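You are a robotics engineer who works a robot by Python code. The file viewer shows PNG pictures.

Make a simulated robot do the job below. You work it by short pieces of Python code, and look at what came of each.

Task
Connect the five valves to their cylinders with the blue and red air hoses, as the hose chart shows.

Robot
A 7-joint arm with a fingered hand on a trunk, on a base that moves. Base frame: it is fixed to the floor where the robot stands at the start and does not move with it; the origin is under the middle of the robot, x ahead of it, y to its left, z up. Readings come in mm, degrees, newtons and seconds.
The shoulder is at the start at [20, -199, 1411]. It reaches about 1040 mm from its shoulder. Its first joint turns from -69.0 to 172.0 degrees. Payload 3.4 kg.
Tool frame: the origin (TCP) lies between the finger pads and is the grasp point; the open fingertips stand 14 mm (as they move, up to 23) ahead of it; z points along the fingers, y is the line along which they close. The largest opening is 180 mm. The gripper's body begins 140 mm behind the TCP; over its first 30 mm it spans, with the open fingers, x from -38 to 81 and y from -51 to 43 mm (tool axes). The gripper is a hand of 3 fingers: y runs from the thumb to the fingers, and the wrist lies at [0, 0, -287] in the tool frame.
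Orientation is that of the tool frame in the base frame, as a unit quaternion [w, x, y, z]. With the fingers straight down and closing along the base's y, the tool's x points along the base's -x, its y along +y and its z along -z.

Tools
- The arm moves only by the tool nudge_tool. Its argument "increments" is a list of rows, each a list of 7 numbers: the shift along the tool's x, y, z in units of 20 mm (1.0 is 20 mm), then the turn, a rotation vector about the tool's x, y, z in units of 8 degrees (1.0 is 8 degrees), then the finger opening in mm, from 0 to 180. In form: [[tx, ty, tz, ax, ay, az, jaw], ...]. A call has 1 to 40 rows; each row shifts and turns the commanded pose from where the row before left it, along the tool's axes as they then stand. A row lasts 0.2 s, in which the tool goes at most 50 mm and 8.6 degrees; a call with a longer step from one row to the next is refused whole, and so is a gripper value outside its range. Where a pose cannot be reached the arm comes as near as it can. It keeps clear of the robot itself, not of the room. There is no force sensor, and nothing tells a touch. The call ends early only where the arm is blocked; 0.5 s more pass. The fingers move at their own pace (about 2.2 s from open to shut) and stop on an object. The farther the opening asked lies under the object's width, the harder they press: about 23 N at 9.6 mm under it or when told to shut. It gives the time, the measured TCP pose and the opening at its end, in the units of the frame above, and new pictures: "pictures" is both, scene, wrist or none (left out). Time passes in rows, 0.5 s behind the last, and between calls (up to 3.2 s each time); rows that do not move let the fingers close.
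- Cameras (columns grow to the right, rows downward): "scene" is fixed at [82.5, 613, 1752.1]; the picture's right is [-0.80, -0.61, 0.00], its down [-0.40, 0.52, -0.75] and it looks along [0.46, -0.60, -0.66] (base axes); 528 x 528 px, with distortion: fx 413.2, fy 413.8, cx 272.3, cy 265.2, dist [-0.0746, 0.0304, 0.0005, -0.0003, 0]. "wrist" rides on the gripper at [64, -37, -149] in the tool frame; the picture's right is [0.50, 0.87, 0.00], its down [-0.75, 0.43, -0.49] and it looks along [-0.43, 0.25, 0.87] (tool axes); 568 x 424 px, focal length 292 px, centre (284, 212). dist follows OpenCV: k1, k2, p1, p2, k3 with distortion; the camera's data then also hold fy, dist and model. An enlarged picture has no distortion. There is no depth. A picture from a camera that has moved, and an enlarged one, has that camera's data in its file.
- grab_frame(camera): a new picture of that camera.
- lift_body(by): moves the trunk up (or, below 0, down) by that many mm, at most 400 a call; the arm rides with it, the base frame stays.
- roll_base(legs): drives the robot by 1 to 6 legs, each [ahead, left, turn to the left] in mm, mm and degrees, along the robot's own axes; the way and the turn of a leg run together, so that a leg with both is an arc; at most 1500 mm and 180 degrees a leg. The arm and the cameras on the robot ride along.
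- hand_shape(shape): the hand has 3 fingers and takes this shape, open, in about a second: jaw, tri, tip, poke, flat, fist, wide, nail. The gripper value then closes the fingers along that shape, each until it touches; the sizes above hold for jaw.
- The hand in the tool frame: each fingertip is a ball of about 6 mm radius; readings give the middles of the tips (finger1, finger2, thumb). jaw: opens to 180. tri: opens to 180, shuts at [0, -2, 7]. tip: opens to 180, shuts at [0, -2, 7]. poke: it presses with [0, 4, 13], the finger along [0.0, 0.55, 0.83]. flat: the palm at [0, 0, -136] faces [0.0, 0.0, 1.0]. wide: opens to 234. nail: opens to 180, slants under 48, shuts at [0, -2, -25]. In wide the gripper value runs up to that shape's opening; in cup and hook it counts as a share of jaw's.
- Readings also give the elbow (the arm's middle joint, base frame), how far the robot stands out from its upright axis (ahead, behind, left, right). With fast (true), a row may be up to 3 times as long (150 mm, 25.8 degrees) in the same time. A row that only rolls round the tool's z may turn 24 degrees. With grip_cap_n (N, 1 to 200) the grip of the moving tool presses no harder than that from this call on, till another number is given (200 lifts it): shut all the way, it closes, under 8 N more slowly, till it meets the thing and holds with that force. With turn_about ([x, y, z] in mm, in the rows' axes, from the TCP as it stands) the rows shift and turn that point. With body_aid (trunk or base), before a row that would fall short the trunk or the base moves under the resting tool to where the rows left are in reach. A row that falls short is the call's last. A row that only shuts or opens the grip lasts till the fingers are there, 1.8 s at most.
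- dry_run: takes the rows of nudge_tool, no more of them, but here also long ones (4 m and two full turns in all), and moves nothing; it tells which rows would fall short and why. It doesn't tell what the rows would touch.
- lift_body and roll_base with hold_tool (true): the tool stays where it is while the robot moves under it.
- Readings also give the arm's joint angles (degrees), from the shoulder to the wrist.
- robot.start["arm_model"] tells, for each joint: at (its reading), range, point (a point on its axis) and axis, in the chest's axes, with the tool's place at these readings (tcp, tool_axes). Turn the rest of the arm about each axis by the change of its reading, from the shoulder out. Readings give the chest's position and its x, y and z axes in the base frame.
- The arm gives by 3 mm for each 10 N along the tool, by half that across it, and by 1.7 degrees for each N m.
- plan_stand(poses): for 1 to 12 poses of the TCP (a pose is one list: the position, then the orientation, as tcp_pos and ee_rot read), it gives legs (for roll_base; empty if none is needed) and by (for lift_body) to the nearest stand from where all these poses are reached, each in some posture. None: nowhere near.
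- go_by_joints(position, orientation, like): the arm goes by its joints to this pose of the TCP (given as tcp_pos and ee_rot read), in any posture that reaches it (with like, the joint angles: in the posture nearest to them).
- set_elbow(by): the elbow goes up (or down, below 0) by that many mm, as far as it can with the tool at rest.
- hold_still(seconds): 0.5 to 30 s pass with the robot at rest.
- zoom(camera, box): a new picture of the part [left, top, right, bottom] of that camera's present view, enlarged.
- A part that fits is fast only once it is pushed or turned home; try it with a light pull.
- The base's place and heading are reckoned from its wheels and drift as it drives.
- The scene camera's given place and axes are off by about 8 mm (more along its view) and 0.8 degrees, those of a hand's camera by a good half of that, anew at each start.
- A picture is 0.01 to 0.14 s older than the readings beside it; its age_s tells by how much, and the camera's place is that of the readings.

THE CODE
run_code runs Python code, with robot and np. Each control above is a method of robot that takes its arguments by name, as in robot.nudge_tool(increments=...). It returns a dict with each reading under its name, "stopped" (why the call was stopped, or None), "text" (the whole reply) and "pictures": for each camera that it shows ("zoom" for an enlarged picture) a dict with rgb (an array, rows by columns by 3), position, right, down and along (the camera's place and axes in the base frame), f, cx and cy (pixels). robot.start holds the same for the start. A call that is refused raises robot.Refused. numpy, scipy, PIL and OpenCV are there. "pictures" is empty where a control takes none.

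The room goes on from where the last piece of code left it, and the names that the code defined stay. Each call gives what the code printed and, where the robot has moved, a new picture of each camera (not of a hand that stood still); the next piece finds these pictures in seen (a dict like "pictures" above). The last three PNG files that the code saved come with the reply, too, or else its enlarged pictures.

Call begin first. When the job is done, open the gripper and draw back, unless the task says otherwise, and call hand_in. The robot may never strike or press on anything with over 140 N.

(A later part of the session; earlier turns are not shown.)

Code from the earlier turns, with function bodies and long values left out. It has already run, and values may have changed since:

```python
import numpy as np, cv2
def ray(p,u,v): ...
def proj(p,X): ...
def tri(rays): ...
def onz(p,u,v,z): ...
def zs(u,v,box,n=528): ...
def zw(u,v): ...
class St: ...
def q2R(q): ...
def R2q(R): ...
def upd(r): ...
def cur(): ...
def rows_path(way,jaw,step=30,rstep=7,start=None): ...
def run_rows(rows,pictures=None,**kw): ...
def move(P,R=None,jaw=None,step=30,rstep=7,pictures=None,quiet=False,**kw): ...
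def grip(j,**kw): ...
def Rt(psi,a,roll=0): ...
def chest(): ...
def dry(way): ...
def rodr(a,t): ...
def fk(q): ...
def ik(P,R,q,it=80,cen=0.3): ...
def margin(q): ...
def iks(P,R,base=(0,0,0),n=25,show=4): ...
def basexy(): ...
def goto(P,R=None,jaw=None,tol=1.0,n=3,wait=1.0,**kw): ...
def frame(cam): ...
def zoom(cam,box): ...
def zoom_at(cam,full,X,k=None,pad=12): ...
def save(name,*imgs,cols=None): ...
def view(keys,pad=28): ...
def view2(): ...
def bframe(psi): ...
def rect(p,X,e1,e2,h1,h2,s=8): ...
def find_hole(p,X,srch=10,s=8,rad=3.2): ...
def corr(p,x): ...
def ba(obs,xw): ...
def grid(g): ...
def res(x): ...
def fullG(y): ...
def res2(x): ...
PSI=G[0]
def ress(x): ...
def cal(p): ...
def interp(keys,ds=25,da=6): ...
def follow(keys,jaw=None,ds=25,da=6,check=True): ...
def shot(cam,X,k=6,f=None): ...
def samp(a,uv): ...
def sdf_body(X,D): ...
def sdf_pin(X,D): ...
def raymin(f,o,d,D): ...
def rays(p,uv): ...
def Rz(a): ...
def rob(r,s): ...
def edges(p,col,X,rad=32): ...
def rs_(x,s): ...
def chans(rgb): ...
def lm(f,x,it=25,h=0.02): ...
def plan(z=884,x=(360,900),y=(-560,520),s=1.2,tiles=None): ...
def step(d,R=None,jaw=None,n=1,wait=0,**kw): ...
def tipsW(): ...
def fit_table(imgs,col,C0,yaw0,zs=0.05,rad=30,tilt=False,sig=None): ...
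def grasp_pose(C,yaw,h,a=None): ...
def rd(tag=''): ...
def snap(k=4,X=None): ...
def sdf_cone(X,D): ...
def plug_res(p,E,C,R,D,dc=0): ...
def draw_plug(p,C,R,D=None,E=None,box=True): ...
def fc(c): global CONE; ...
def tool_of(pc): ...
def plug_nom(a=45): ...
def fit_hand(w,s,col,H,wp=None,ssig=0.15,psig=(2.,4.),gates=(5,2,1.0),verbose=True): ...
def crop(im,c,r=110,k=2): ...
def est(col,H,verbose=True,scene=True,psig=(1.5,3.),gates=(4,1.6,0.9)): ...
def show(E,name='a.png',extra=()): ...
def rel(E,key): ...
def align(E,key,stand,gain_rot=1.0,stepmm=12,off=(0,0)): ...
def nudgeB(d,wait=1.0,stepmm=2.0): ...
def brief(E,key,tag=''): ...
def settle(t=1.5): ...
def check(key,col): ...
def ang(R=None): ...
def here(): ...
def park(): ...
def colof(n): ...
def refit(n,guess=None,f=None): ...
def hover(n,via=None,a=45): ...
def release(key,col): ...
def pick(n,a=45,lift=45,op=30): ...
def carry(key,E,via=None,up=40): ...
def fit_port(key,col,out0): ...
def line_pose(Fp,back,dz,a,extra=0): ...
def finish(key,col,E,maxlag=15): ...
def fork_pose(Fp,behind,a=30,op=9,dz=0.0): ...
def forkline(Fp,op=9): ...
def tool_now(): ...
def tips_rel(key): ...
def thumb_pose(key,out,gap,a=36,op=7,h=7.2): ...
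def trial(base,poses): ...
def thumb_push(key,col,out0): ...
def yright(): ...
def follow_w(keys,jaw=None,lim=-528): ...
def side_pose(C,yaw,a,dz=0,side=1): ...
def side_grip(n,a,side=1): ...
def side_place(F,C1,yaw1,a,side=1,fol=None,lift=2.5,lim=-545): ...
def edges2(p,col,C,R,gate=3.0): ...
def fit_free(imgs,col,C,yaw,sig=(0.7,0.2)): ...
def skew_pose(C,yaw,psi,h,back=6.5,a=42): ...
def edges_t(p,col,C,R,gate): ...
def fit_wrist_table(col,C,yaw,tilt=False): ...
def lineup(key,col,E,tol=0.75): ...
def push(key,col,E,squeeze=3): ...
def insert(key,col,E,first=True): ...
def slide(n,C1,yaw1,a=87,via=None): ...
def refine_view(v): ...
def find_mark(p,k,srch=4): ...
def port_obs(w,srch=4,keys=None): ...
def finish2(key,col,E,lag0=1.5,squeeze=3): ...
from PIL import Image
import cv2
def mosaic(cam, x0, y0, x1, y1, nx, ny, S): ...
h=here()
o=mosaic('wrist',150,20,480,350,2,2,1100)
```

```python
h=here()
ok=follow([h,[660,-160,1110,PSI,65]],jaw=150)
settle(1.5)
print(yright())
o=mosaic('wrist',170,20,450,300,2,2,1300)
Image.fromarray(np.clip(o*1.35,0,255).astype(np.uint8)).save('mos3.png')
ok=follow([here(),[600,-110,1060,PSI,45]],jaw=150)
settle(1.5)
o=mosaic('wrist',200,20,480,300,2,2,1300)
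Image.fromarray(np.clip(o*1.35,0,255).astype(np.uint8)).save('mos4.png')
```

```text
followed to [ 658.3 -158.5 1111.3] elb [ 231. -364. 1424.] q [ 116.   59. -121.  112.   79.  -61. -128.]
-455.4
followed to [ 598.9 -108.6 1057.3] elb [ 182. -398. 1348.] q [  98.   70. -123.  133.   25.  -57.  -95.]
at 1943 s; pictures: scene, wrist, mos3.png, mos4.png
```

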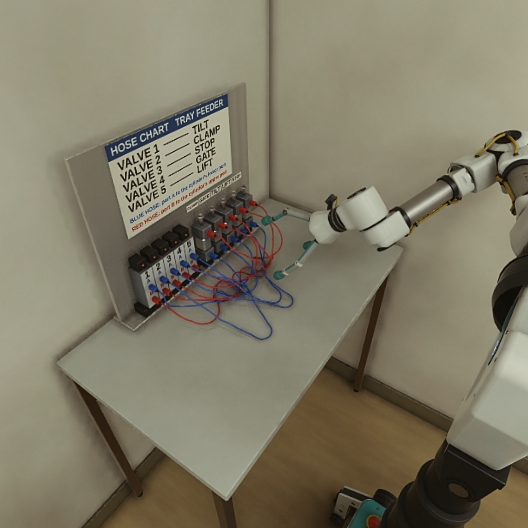

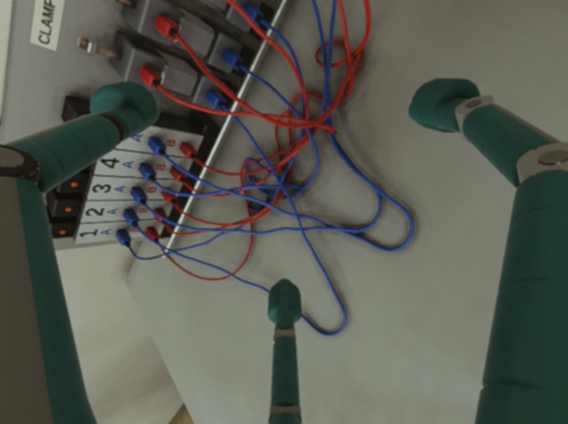

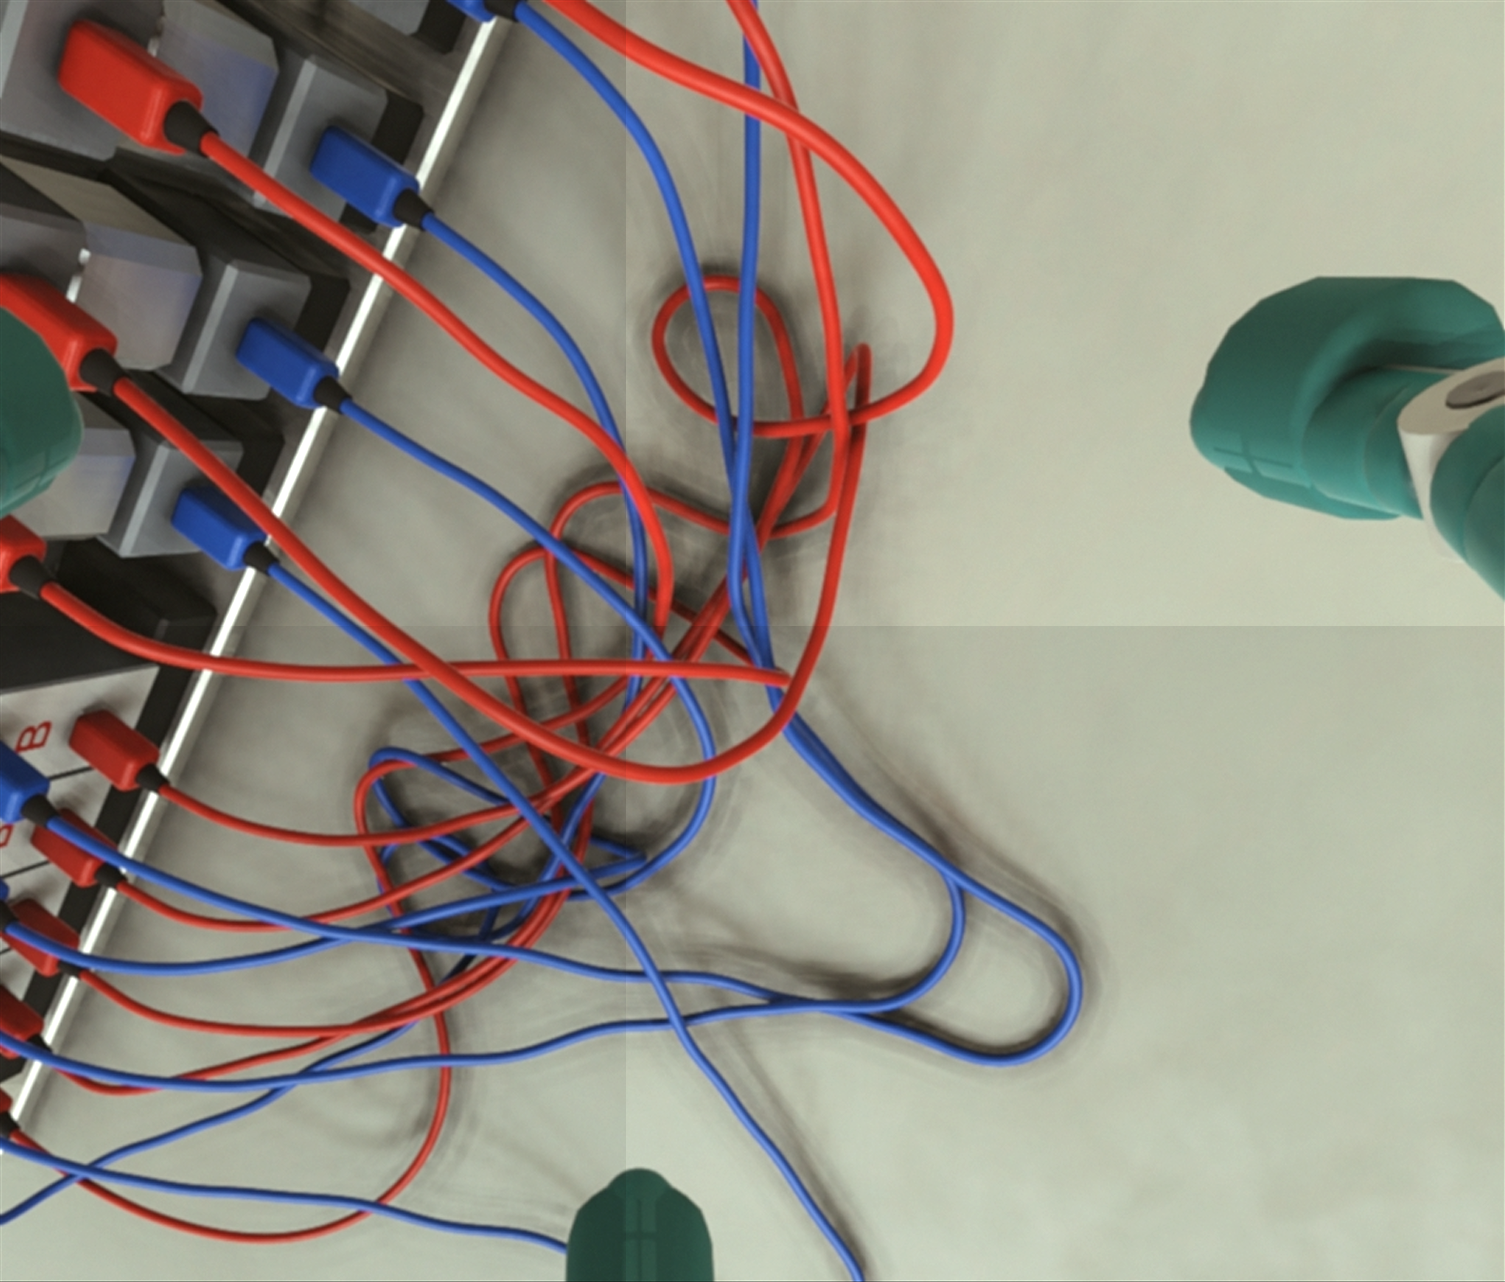

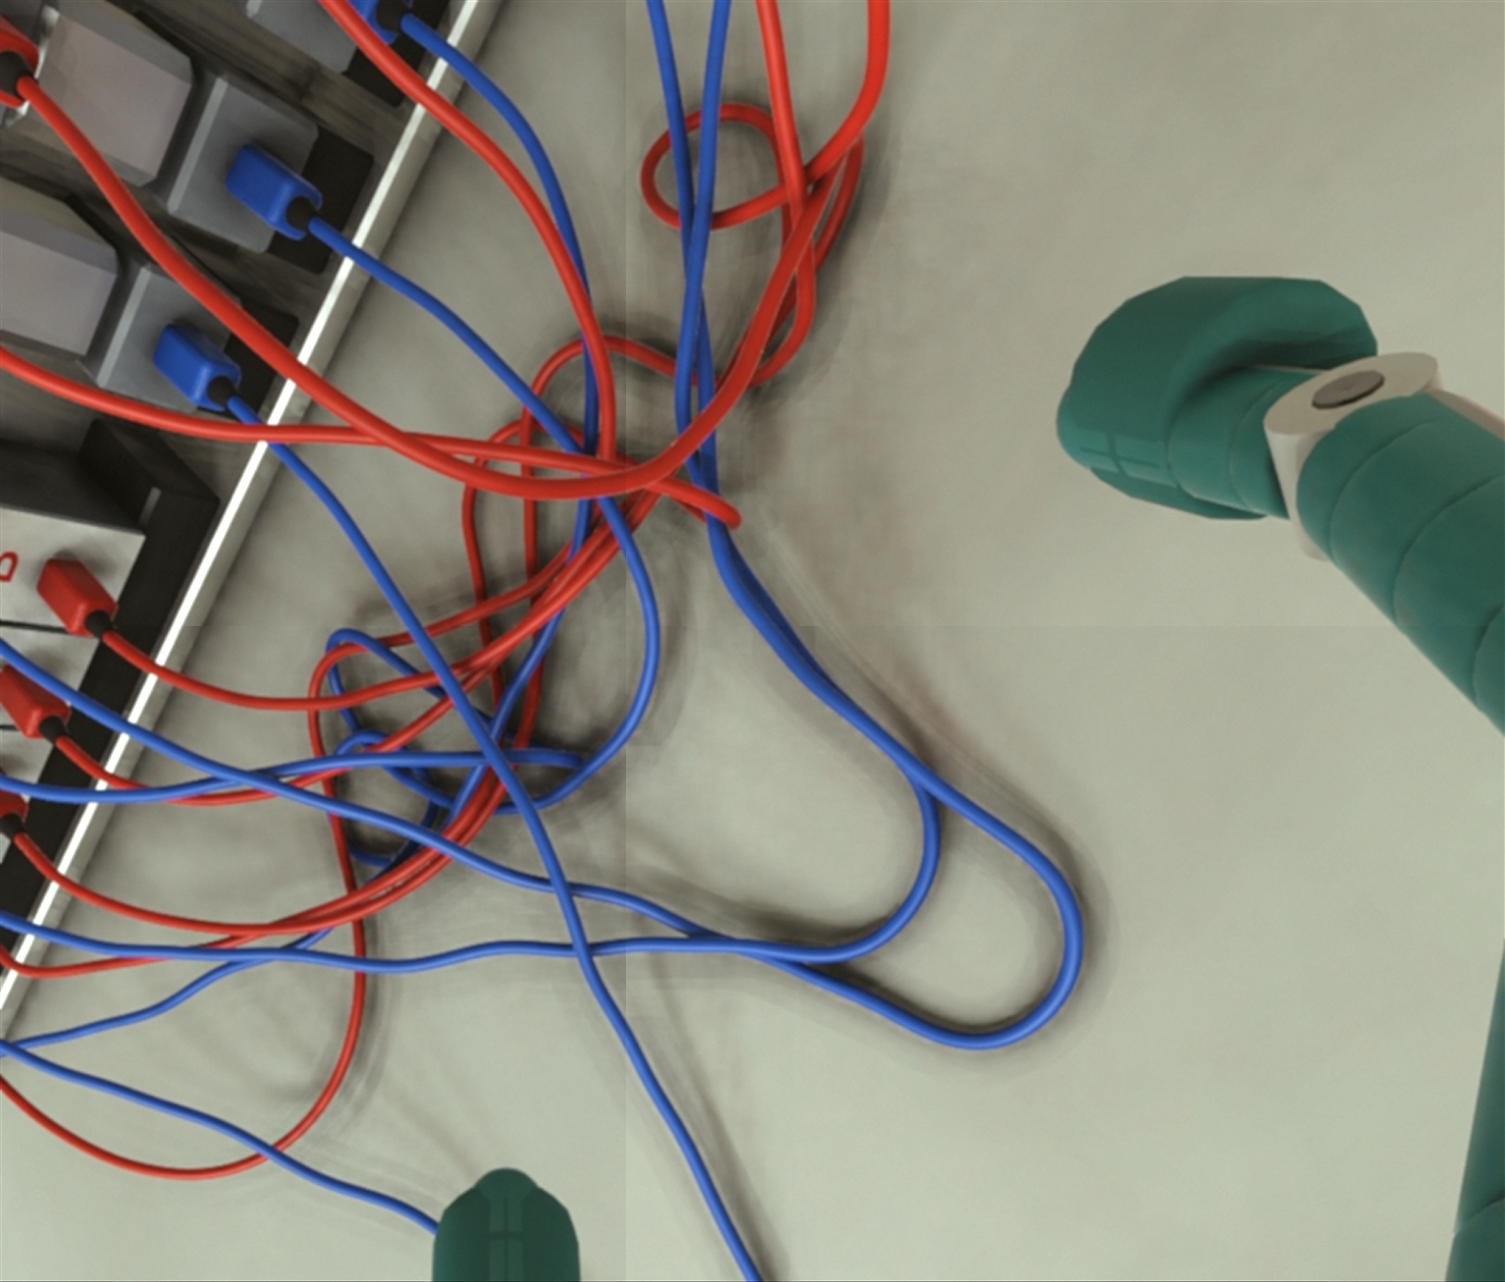

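```python
ok=follow([here(),[560,-80,1220,PSI,45]],jaw=150)
robot.hold_still(seconds=5)
print(yright())
import io,contextlib
for k in ['A','B','L','U']:
    for i in range(1,6):
        check(k+str(i),'blue' if k in 'AL' else 'red')
z3=robot.zoom(camera='scene',box=[90,80,350,340])
```

```text
followed to [ 559.8  -79.6 1222.1] elb [ 175. -400. 1359.] q [  98.   72.  -89.  144.   55.  -78. -106.]
-475.4
check A1 out by 0.22 +-0.16 [ 0.21 -0.12 -5.13 -0.97 -0.09] [112, 0, 43]
check A2 out by 0.04 +-0.16 [ 0.12 -0.08 -1.73 -0.64 -0.04] [112, 0, 37]
check A3 out by 0.18 +-0.16 [ 0.    0.   -3.1  -0.34  0.43] [110, 0, 39]
check A4 out by 0.05 +-0.16 [-0.02  0.02 -3.24 -0.33  0.29] [113, 0, 42]
check A5 out by 0.09 +-0.16 [-0.02  0.02 -4.24 -0.45  0.33] [87, 0, 21]
check B1 out by 0.23 +-0.18 [ 0.18 -0.1  -1.41 -0.87  0.11] [89, 0, 28]
check B2 out by 0.12 +-0.17 [-0.08  0.05  0.1  -0.7   0.7 ] [88, 0, 27]
check B3 out by 0.17 +-0.19 [ 0.04 -0.02 -7.87 -0.7   0.17] [59, 0, 27]
check B4 out by 0.02 +-0.21 [ 0.04 -0.03 -2.43 -0.56  0.3 ] [53, 0, 24]
check B5 out by 0.03 +-0.21 [-0.02  0.01 -4.83 -0.12  0.24] [57, 0, 17]
check L1 out by 0.08 +-0.25 [-0.05  0.04  3.55 -0.43  0.22] [27, 0, 34]
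check L2 out by 0.44 +-0.28 [ 0.03 -0.02 10.08 -0.29 -0.2 ] [15, 0, 33]
check L3 out by 0.29 +-0.29 [ 0.02 -0.02  3.15 -0.22 -0.2 ] [17, 0, 34]
check L4 out by 0.31 +-0.27 [ 0.04 -0.04  2.38 -0.37 -0.24] [9, 0, 29]
check L5 out by 0.04 +-0.24 [ 0.02 -0.02  8.39 -0.52  0.19] [65, 0, 38]
check U1 out by -0.04 +-0.18 [ 0.09 -0.08 -2.   -0.72  0.59] [71, 0, 36]
check U2 out by 0.14 +-0.24 [ 0.1  -0.1  -3.89 -0.69 -0.2 ] [44, 0, 34]
check U3 out by 0.28 +-0.21 [ 0.12 -0.13 -3.95 -0.71 -0.19] [42, 0, 34]
check U4 out by 0.21 +-0.20 [-0.02  0.03 -3.23 -0.25  0.19] [45, 0, 33]
check U5 out by -0.01 +-0.20 [ 0.25 -0.32 -1.16 -1.22 -0.85] [79, 0, 32]
at 1951 s; pictures: scene, wrist, 4498_zoom.png, 4500_zoom.png, 4501_zoom.png
```

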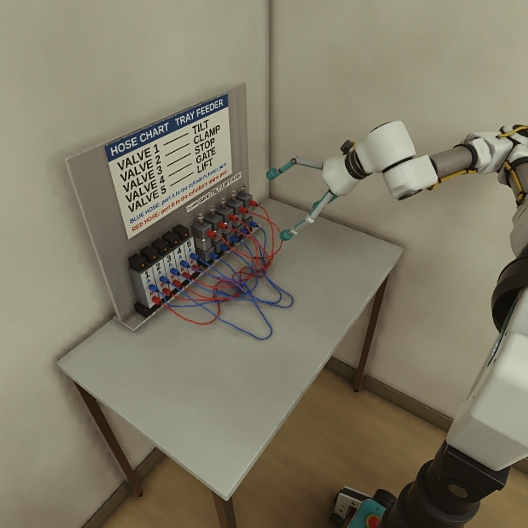

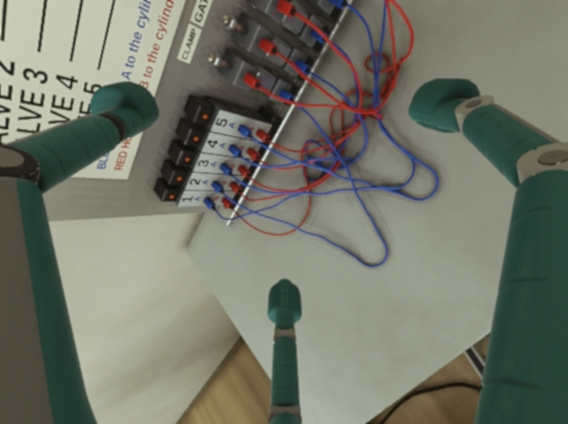

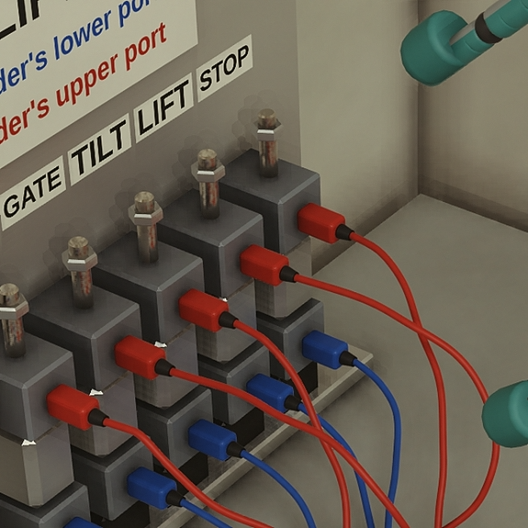

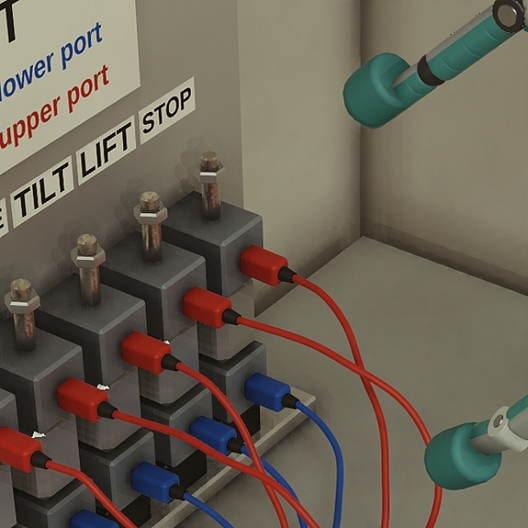

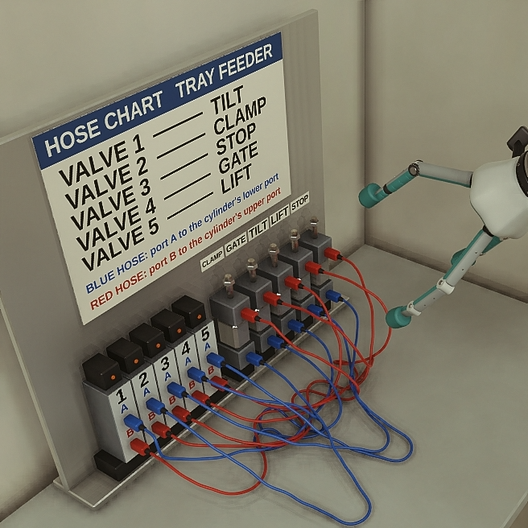

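Request:
hand_in()

```text
Handed in.
```

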